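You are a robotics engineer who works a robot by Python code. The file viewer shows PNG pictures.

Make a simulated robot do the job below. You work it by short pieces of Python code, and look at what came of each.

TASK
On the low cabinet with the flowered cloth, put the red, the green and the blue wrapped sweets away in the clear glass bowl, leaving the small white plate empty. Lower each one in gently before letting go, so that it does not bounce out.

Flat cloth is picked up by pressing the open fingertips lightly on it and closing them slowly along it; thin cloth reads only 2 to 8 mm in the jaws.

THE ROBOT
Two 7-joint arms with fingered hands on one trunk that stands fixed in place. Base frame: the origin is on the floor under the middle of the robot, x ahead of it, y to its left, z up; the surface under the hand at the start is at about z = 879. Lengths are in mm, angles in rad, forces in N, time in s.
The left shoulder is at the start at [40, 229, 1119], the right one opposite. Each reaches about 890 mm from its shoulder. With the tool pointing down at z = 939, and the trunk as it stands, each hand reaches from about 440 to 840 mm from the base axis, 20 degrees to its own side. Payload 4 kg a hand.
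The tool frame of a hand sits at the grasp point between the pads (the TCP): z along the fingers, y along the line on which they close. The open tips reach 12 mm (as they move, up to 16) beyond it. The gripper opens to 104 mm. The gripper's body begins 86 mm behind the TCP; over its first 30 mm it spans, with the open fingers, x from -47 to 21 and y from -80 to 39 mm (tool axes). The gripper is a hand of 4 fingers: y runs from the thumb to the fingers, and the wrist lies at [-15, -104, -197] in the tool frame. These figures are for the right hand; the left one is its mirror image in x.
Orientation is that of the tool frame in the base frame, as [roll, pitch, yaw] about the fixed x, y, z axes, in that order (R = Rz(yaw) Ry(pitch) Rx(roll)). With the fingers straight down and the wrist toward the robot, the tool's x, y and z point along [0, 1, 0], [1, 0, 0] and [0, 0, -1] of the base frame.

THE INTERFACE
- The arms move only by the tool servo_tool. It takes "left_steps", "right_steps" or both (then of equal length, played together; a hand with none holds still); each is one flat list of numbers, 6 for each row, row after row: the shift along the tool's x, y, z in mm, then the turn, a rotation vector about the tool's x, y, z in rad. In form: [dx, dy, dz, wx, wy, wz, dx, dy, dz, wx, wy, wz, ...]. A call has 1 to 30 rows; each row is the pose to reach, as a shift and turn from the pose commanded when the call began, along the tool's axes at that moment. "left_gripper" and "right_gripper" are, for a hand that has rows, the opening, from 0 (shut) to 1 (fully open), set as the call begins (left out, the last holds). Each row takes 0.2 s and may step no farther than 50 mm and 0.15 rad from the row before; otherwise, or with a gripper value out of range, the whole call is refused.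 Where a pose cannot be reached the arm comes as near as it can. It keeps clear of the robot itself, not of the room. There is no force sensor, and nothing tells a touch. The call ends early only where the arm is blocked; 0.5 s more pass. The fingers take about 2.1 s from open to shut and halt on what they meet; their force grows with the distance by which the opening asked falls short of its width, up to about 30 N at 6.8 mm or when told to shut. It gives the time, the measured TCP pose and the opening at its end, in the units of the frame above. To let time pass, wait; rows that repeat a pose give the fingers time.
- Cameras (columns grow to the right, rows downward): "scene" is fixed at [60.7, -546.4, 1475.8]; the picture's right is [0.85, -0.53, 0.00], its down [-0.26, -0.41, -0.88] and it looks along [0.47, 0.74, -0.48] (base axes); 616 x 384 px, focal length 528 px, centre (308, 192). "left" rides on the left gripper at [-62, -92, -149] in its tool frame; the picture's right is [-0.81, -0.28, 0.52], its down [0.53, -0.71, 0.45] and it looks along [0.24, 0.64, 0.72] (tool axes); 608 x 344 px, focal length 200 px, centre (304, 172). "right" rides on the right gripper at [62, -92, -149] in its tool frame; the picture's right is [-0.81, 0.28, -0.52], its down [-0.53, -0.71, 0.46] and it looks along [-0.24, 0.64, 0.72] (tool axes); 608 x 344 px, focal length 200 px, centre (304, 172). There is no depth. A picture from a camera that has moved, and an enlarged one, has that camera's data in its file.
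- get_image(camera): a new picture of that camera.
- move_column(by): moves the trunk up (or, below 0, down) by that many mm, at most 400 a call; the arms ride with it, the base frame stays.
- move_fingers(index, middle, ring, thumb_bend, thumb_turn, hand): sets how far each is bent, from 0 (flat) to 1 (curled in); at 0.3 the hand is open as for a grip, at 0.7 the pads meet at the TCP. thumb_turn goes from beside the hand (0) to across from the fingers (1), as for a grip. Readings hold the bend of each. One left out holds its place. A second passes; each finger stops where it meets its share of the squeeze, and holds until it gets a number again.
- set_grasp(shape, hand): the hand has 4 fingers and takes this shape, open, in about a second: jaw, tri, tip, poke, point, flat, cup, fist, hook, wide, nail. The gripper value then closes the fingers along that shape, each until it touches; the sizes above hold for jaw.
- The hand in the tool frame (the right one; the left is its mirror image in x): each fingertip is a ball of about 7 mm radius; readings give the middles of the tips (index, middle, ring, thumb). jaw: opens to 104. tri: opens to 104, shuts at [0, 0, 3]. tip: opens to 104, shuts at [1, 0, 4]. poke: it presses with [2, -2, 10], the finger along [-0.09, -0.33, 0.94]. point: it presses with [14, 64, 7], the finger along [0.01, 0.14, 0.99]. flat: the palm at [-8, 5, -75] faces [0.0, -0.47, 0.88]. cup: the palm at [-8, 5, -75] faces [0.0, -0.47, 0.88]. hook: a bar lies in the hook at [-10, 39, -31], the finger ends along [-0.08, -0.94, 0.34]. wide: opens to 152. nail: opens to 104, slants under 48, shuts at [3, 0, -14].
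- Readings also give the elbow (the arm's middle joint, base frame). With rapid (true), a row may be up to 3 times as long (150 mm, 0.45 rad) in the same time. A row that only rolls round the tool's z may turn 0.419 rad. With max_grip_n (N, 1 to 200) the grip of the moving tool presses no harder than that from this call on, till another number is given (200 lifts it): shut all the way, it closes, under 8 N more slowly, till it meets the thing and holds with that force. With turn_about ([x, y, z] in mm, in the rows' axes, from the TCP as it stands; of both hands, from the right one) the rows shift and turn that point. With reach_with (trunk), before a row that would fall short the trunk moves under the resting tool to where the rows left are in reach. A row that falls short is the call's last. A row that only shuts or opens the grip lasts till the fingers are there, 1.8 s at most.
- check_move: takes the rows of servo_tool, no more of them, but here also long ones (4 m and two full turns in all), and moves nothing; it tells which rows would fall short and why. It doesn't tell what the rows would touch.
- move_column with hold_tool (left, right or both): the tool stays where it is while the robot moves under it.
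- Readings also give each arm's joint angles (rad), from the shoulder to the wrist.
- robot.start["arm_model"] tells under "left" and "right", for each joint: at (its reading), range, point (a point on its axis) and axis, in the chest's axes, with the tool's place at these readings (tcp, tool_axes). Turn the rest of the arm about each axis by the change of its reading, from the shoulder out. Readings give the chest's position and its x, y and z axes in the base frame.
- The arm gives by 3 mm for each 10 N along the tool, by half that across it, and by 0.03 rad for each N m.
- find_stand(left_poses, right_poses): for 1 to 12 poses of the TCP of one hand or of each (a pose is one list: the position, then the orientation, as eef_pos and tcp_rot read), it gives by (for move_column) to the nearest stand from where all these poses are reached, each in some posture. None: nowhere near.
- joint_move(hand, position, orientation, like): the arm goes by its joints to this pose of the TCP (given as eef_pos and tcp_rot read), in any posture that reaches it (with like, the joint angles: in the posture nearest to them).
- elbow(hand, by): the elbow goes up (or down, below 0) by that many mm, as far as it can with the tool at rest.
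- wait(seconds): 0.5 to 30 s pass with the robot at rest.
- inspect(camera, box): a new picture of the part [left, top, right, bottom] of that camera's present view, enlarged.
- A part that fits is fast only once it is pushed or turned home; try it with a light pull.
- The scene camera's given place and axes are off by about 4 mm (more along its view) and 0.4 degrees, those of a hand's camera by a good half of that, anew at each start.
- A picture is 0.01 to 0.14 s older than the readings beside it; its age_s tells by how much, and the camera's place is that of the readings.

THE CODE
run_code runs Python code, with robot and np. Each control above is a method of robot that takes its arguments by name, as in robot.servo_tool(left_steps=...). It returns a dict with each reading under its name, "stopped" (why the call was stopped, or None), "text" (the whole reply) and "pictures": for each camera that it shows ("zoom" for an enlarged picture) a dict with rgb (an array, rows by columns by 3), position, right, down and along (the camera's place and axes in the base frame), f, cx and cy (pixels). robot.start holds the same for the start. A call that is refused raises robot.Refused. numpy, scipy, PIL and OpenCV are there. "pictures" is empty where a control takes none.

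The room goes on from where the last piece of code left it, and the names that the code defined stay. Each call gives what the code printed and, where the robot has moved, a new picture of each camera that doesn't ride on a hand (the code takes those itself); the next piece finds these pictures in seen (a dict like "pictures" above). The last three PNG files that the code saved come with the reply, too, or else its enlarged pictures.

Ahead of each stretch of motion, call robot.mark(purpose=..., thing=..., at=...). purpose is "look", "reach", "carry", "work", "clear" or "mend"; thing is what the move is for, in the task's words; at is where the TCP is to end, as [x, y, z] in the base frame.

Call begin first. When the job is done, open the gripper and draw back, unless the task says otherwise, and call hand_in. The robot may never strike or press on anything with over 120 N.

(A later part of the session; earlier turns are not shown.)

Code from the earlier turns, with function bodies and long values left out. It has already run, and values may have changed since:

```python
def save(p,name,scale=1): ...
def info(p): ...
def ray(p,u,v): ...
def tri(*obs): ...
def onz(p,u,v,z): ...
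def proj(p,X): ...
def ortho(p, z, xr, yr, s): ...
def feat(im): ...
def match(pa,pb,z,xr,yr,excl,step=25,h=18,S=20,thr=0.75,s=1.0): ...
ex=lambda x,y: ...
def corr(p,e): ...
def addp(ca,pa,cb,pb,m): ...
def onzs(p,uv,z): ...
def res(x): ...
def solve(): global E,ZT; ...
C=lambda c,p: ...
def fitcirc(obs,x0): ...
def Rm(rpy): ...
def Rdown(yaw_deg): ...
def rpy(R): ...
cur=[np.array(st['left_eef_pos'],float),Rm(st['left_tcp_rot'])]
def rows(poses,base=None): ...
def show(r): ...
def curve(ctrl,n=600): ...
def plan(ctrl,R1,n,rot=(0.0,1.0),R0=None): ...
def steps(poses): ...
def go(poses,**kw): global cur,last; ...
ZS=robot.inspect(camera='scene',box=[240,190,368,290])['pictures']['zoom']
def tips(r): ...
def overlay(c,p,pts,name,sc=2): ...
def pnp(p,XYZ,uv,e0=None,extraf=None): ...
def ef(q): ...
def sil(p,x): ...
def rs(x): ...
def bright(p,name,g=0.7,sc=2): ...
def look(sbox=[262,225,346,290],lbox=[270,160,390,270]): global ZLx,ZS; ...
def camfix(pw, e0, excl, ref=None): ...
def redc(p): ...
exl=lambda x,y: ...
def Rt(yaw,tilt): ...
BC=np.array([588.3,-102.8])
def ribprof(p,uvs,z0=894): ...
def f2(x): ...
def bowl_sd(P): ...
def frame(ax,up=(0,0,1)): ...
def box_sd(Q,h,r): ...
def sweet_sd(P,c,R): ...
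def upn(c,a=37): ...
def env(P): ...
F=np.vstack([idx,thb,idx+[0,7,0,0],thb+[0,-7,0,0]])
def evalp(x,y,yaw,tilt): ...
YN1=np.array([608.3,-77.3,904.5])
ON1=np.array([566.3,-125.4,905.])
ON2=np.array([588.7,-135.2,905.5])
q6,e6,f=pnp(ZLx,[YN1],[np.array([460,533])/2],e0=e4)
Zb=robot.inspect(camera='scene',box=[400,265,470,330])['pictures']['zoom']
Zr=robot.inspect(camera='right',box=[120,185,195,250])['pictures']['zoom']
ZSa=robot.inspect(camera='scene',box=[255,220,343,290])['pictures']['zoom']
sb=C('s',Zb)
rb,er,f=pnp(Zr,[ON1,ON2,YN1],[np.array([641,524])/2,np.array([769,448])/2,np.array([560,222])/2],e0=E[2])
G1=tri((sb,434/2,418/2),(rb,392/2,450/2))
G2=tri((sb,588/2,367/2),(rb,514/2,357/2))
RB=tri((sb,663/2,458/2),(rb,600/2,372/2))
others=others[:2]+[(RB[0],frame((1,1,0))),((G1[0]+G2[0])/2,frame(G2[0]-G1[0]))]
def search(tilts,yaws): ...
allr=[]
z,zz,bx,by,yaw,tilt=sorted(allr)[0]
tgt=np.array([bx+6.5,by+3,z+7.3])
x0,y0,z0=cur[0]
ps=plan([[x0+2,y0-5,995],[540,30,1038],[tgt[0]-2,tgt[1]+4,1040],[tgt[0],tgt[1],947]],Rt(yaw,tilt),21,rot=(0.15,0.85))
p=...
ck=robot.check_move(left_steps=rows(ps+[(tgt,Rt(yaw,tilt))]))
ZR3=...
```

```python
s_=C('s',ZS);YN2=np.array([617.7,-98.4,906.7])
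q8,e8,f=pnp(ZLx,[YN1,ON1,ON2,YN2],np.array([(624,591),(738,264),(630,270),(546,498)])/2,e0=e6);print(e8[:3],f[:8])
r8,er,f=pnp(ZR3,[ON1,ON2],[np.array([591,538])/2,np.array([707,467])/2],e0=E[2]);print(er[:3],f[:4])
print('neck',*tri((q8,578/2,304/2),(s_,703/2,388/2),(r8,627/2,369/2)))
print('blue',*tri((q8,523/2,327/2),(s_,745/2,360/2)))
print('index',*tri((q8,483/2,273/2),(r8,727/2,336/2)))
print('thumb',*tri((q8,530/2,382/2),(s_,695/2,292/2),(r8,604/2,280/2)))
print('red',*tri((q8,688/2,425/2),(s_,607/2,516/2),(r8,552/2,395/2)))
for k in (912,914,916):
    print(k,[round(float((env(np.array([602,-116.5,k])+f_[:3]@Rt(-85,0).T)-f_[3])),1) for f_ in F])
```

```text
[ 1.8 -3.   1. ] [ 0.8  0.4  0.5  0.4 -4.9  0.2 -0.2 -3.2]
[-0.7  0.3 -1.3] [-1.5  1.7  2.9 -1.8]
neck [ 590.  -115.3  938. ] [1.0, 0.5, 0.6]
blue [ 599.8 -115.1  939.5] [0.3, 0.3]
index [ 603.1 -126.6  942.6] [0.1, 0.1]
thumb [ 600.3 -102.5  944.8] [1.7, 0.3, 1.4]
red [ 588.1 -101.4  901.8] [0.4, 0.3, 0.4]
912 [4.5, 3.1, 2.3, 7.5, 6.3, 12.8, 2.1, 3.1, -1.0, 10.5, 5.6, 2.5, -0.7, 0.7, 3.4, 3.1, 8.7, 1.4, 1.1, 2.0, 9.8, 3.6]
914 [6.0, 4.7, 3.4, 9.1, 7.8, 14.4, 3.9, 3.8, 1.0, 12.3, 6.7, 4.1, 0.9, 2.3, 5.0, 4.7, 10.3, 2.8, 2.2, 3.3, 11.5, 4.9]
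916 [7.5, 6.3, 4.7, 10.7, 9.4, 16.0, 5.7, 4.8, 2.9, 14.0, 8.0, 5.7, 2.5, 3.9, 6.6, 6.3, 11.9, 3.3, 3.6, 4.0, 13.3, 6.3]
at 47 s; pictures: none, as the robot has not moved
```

```python
p=cur[0]+[1.2,-1.6,-26.3]
ps=plan([p+[0,0,14],p],cur[1],6)
r=go(ps)
look([400,265,470,330],[255,150,405,280])
ZR3=robot.inspect(camera='right',box=[120,180,205,250])['pictures']['zoom'];bright(ZR3,'c.png')
```

```text
{'stopped': None, 'time_s': 48.7, 'left_eef_pos': [606.8, -115.1, 920.9], 'left_tcp_rot': [-3.141, 0.0, 0.086], 'left_grip_width': 8.1, 'left_shape': 'tip', 'left_bend': [0.64, 0.99, 1.0, 0.66, 1.0], 'left_fingertips': [[-1.0, 12.3, 5.3], [9.0, -2.7, -56.6], [26.2, -4.7, -64.3], [-1.2, -12.9, 3.2]], 'left_elbow': [384.6, 214.6, 1070.1], 'left_joint angles': [1.395, 0.044, -1.192, 1.016, 1.567, -1.237, -0.613], 'chest position': [15.9, 0.0, 1118.7]}
tips base [[ 606.9 -127.4  915.6]
 [ 615.5 -111.7  977.5]
 [ 632.5 -108.2  985.2]
 [ 604.5 -102.3  917.7]]
at 49 s; pictures: scene, a.png, b.png, c.png
```

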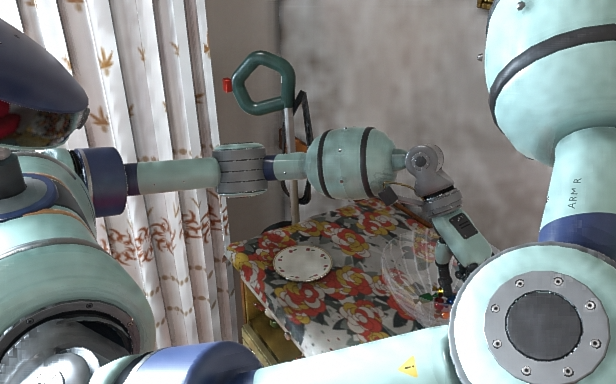

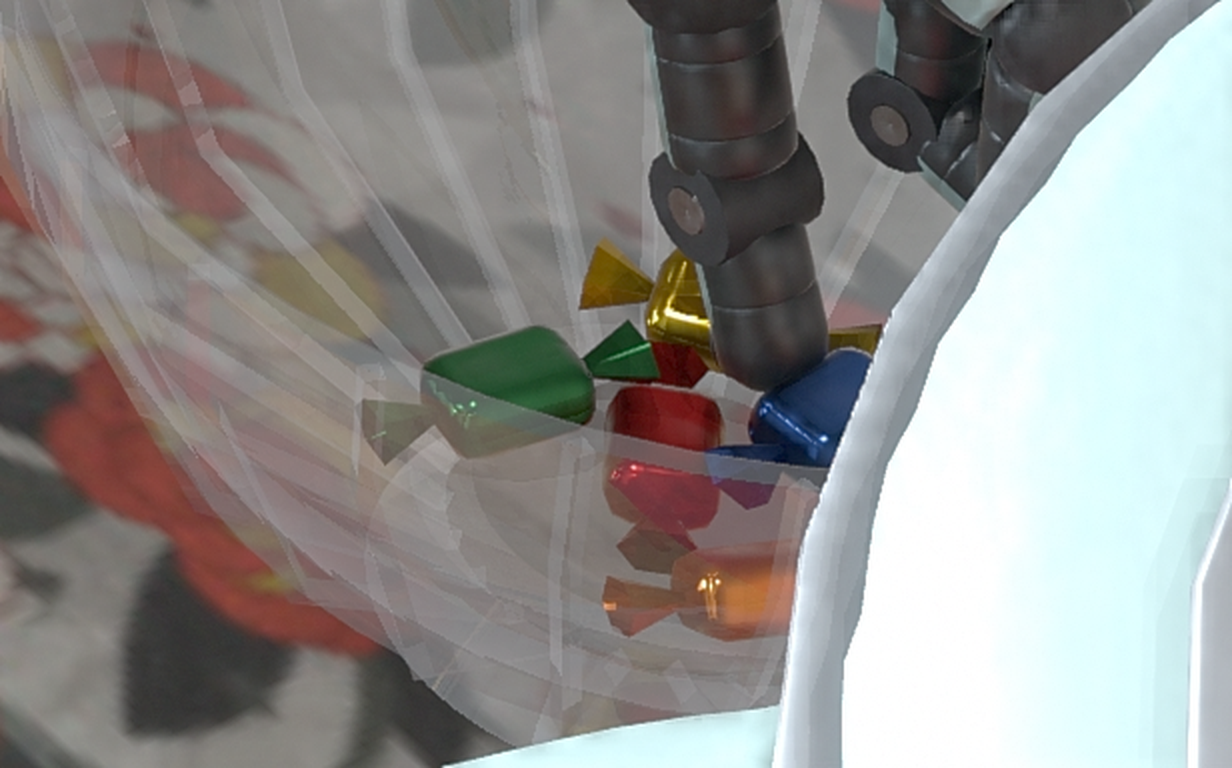

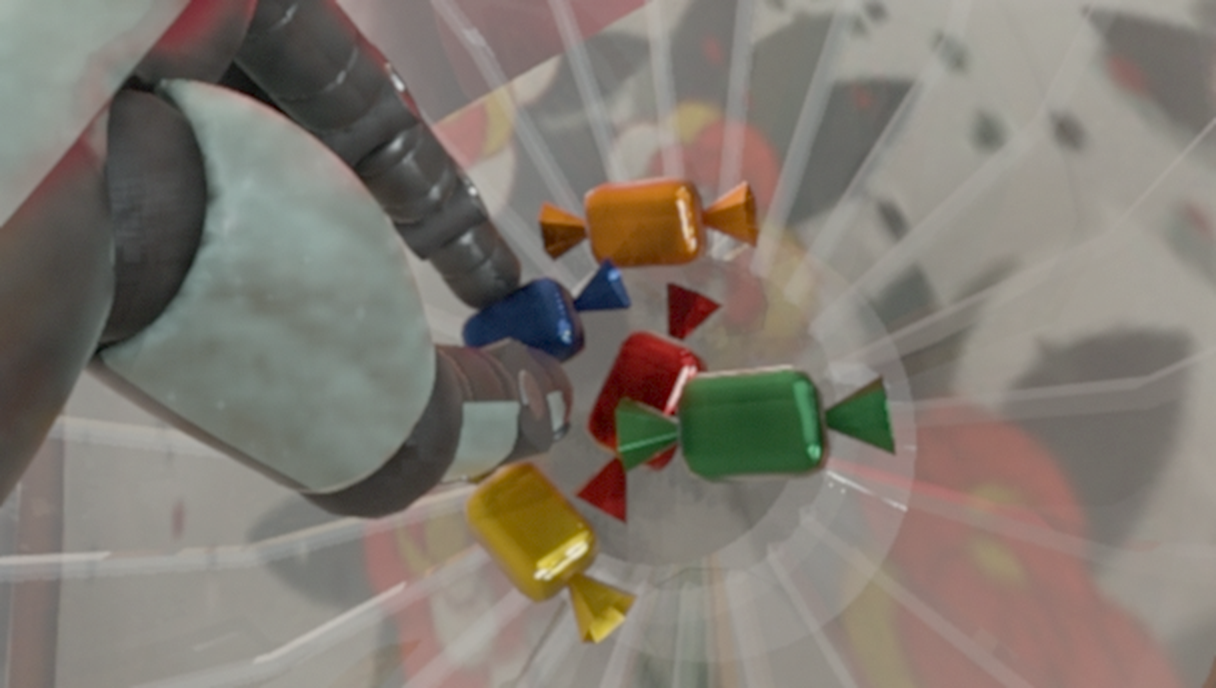

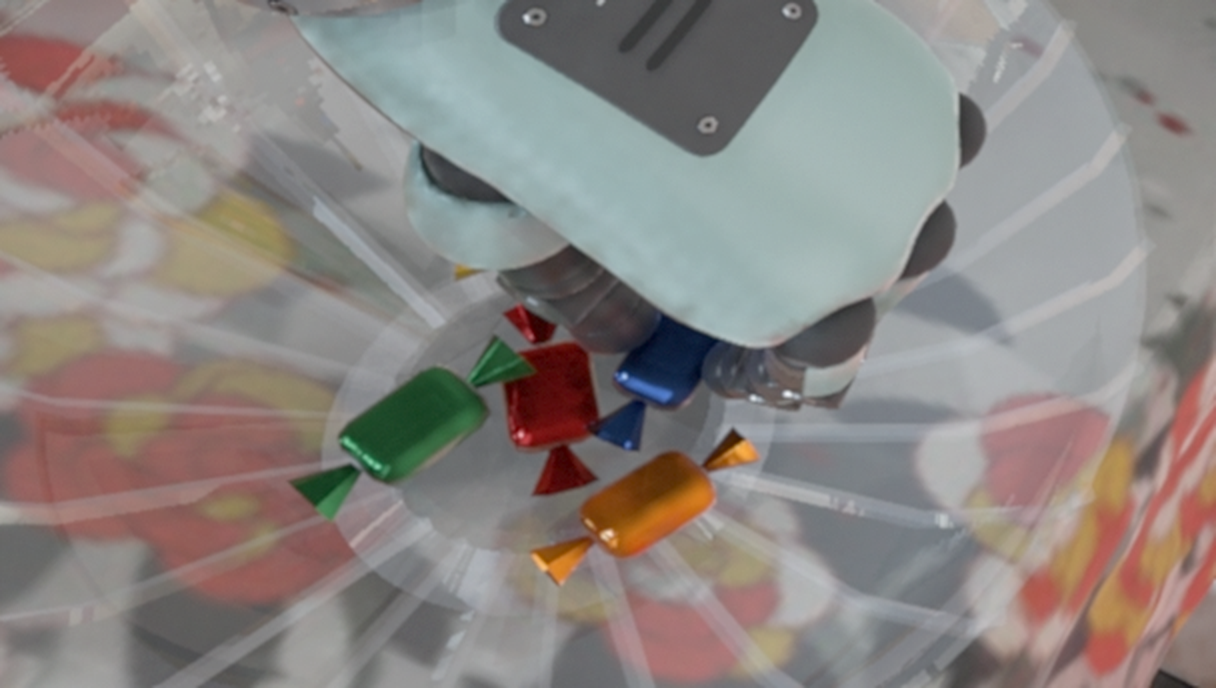

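```python
robot.mark(purpose='clear',thing='blue wrapped sweet',at=[float(v) for v in cur[0]])
r=go([(cur[0].copy(),cur[1])],left_gripper=0.21)
look([400,265,470,330],[255,150,405,280])
ZR3=robot.inspect(camera='right',box=[120,180,205,250])['pictures']['zoom'];bright(ZR3,'c.png')
```

```text
{'stopped': None, 'time_s': 50.4, 'left_eef_pos': [606.9, -114.9, 920.7], 'left_tcp_rot': [-3.141, 0.0, 0.086], 'left_grip_width': 23.1, 'left_shape': 'tip', 'left_bend': [0.61, 0.95, 0.95, 0.61, 1.0], 'left_fingertips': [[-0.4, 17.8, 3.9], [9.3, -6.4, -49.9], [25.0, -6.5, -56.0], [-1.2, -19.1, 2.9]], 'left_elbow': [380.2, 216.4, 1068.4], 'left_joint angles': [1.395, 0.045, -1.192, 1.016, 1.567, -1.237, -0.613], 'chest position': [16.0, 0.0, 1118.7]}
tips base [[ 608.  -132.7  916.8]
 [ 615.6 -107.8  970.6]
 [ 631.3 -106.3  976.7]
 [ 604.1  -96.   917.8]]
at 50 s; pictures: scene, a.png, b.png, c.png
```

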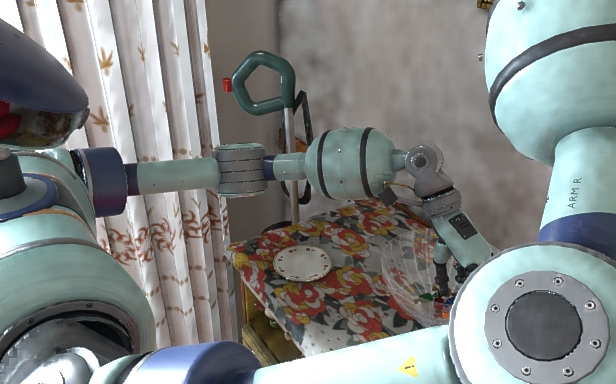

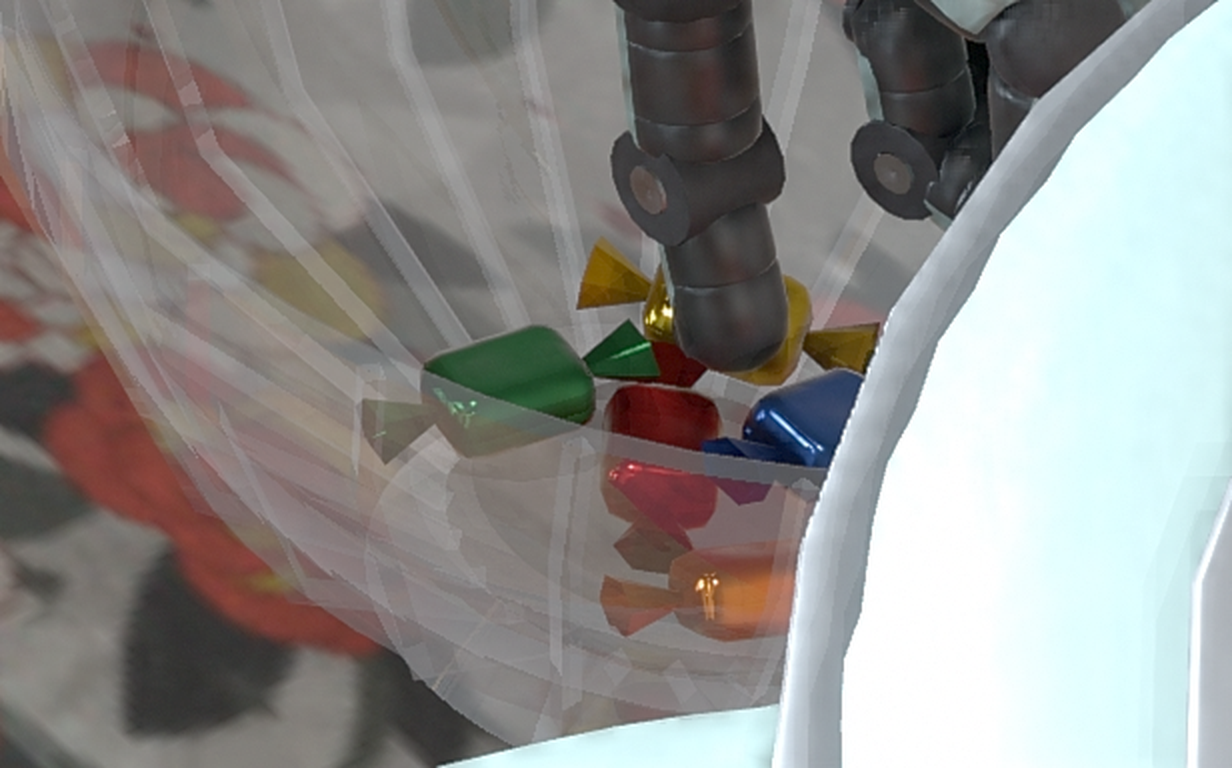

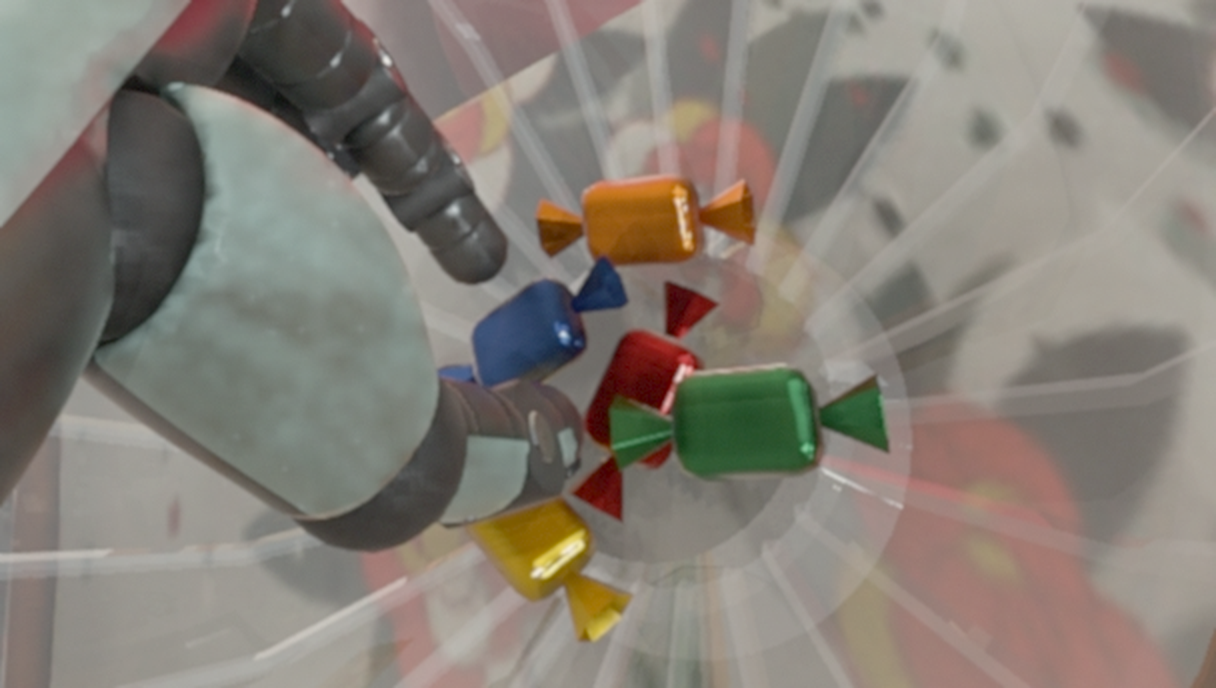

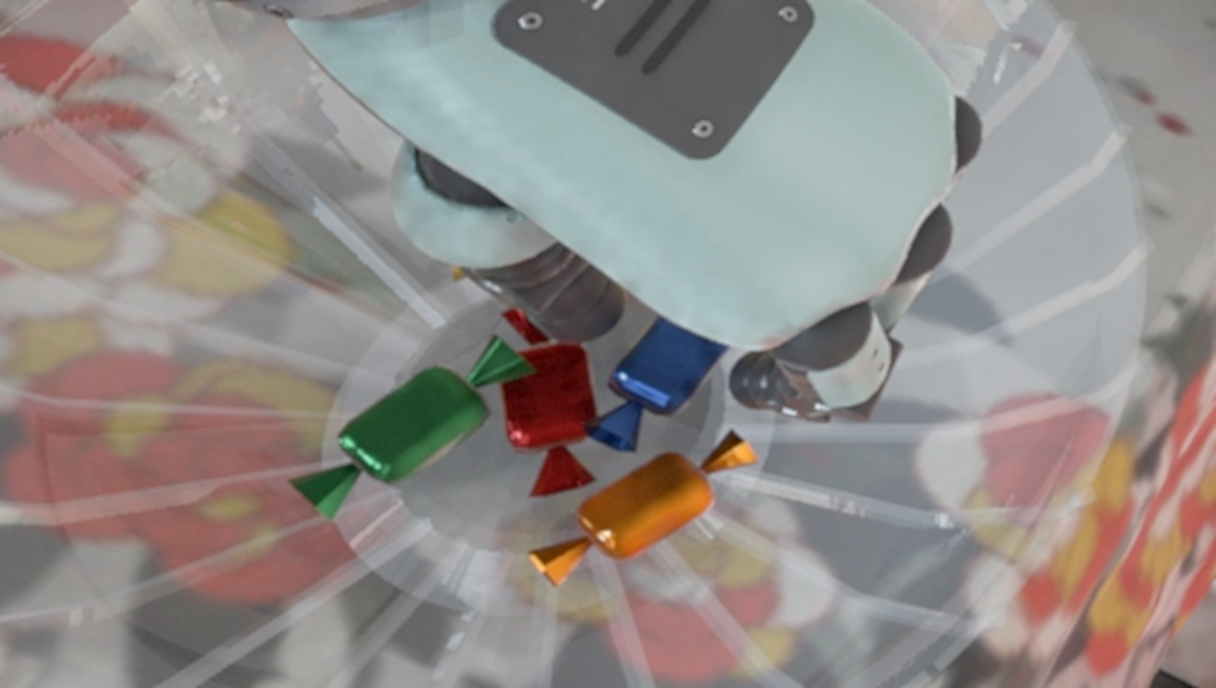

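```python
END=np.array([520,130,1110.])
robot.mark(purpose='clear',thing='clear glass bowl',at=END.tolist())
x0,y0,z0=cur[0]
ps=plan([[x0,y0,980],[x0-4,y0+8,1055],[560,10,1095],END],Rdown(-60),17,rot=(0.35,1.0));print(steps(ps))
for p,R in ps: print(p,round(np.hypot(p[0]-588.5,p[1]+103.5)),end='; ')
k=next(i for i,(p,R) in enumerate(ps) if p[2]>1010)
a=plan([[x0,y0,970],[x0-3,y0+5,1020]],cur[1],7)
r=go(a)
b=plan([[x0-8,y0+15,1060],[555,30,1100],END],Rdown(-60),12);print(steps(b))
r=go(b,left_gripper=1.0,max_grip_n=200)
Zf=robot.inspect(camera='scene',box=[255,205,515,345])['pictures']['zoom'];bright(Zf,'a.png',0.8)
Zf2=robot.inspect(camera='scene',box=[400,265,470,330])['pictures']['zoom'];bright(Zf2,'b.png')
ZR3=robot.inspect(camera='right',box=[70,150,230,275])['pictures']['zoom'];bright(ZR3,'c.png')
```

```text
(np.float64(32.526825380379556), 0.05906772152740613)
[ 609.2 -113.6  924.4] 23; [ 609.2 -113.5  934.8] 23; [ 608.9 -113.1  951.1] 23; [ 608.3 -111.5  972.3] 21; [ 606.4 -107.2  997.2] 18; [ 602.2  -96.9 1023.4] 15; [ 594.8  -78.4 1046.6] 26; [ 585.   -53.5 1064.3] 50; [ 574.4  -25.6 1077.1] 79; [ 563.8    3.2 1086.6] 110; [ 553.8   31.4 1093.6] 139; [ 544.5   57.8 1099. ] 167; [ 536.4   81.4 1103.1] 192; [ 529.6  101.4 1106.2] 213; [ 524.4  116.7 1108.3] 229; [ 521.2  126.5 1109.6] 240; [ 520.  130. 1110.] 243; {'stopped': None, 'time_s': 52.5, 'left_eef_pos': [603.3, -110.0, 1022.5], 'left_tcp_rot': [-3.141, -0.002, 0.086], 'left_grip_width': 23.0, 'left_shape': 'tip', 'left_bend': [0.61, 0.93, 0.95, 0.61, 1.0], 'left_fingertips': [[-0.4, 17.8, 3.9], [9.4, -4.5, -47.1], [25.0, -6.6, -54.5], [-1.2, -19.1, 2.9]], 'left_elbow': [383.6, 208.8, 1125.2], 'left_joint angles': [1.541, 0.026, -1.105, 0.991, 1.609, -1.382, -0.555], 'chest position': [16.0, 0.1, 1118.7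]}
tips base [[ 604.4 -127.8 1018.6]
 [ 612.2 -104.7 1069.6]
 [ 627.5 -101.3 1077.1]
 [ 600.5  -91.1 1019.6]]
(np.float64(34.21635896895546), 0.05403652487366705)
{'stopped': None, 'time_s': 55.3, 'left_eef_pos': [519.0, 128.9, 1111.6], 'left_tcp_rot': [3.141, 0.004, 0.519], 'left_grip_width': 94.0, 'left_shape': 'tip', 'left_bend': [0.33, 0.93, 0.95, 0.34, 0.97], 'left_fingertips': [[-0.3, 53.8, 4.6], [9.4, -4.5, -47.1], [25.0, -6.6, -54.5], [-0.7, -59.6, 1.2]], 'left_elbow': [309.0, 444.0, 1141.8], 'left_joint angles': [1.599, 0.744, -0.998, 1.766, 1.7, -1.491, 0.014], 'chest position': [15.2, -0.1, 1116.1]}
tips base [[ 545.4   82.  1107. ]
 [ 525.1  137.6 1158.7]
 [ 537.6  147.2 1166. ]
 [ 488.8  180.3 1110.4]]
at 59 s; pictures: scene, a.png, b.png, c.png
```

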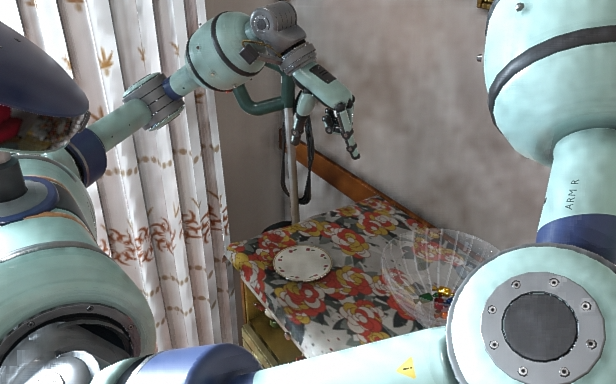

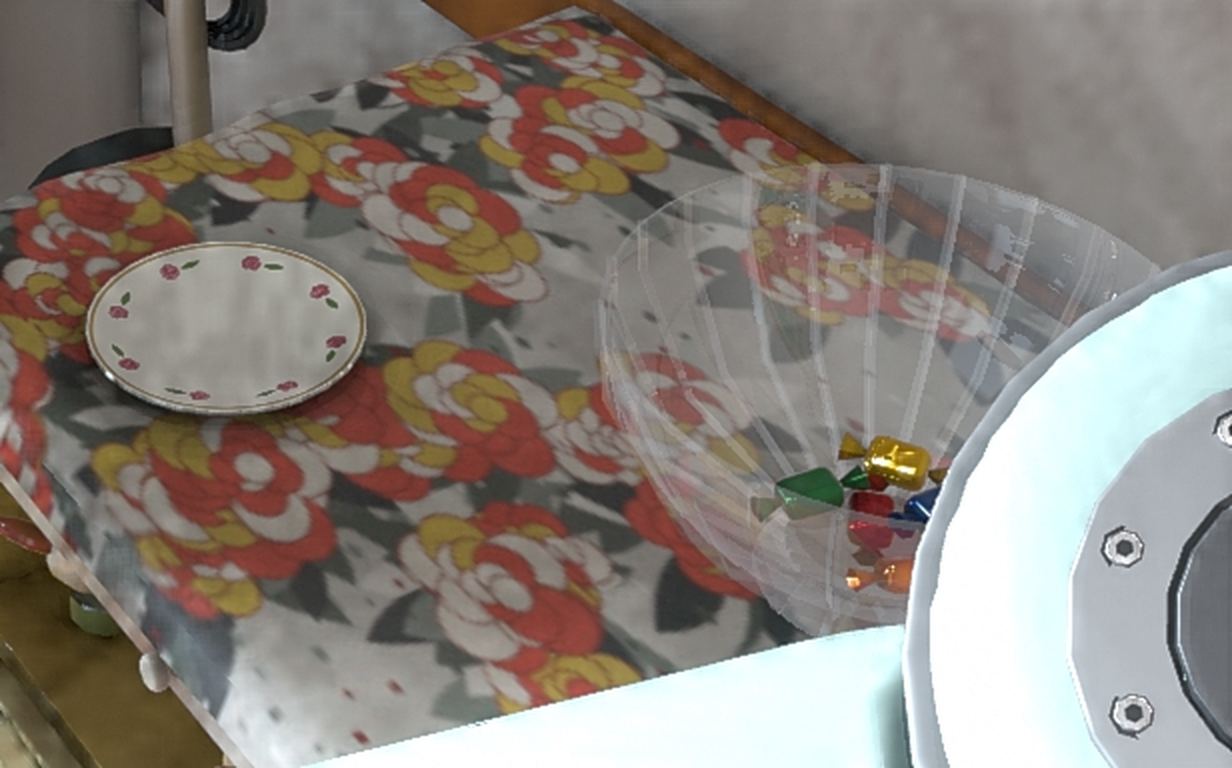

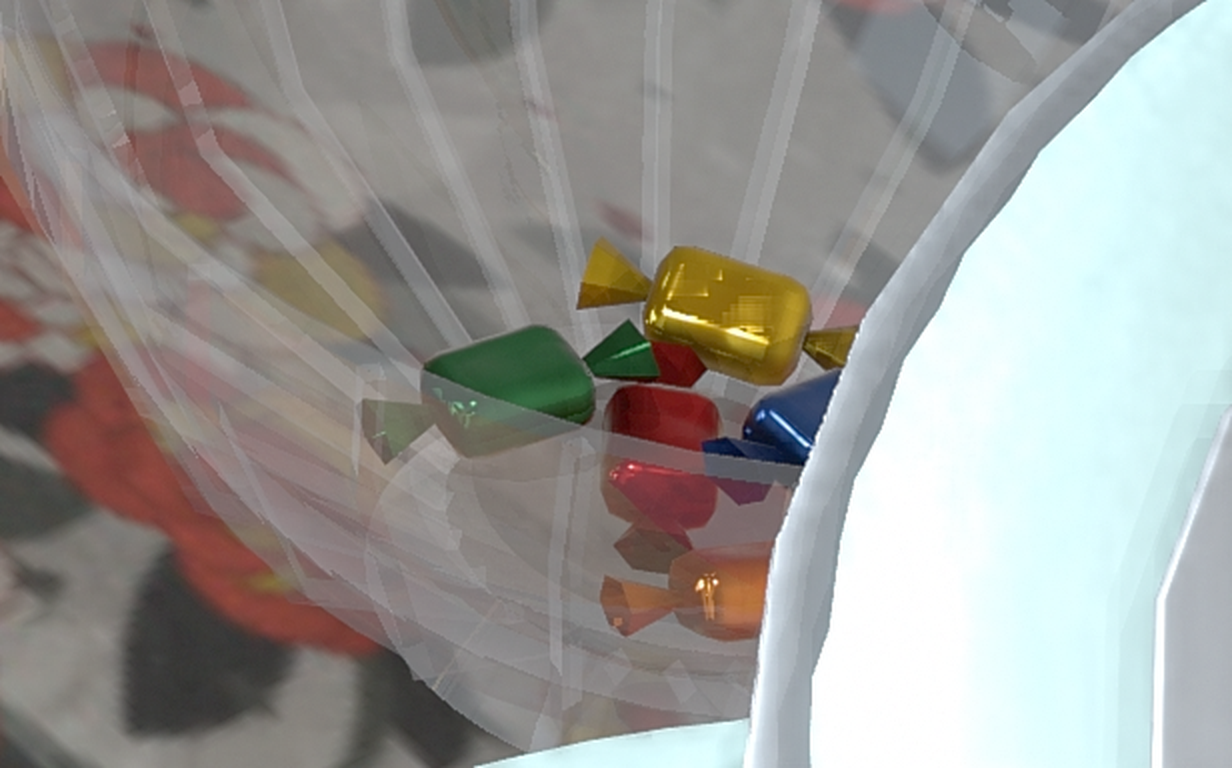

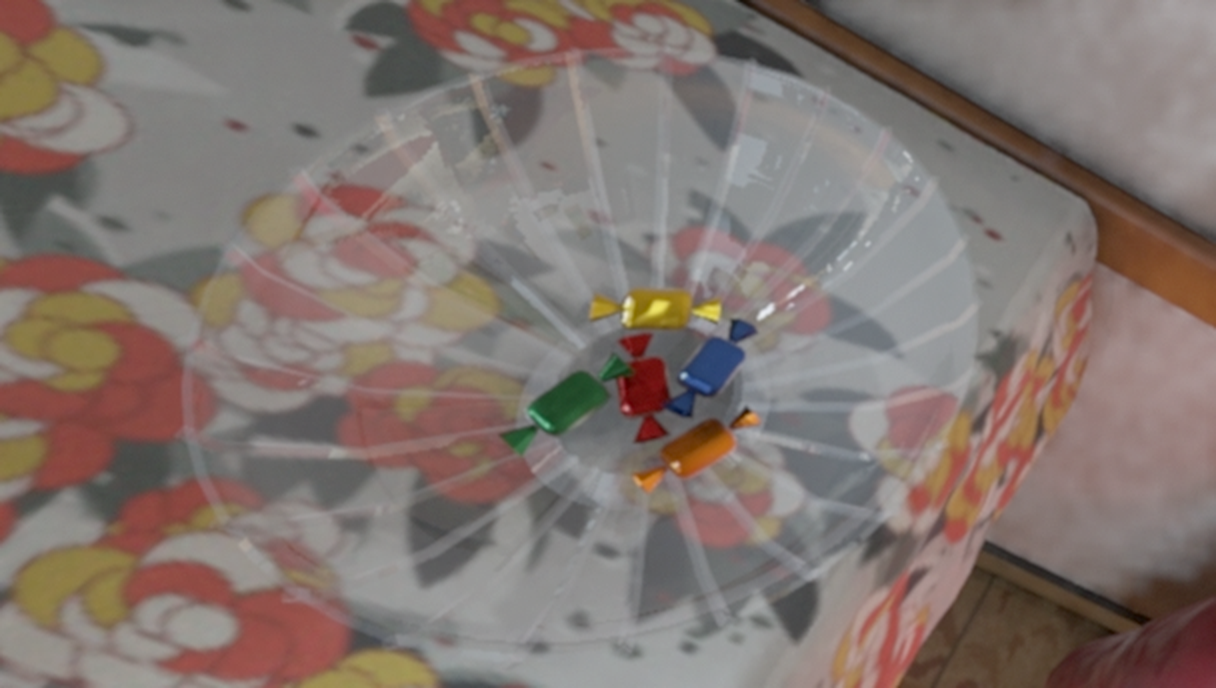

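Request:
hand_in()

```text
Handed in.
```

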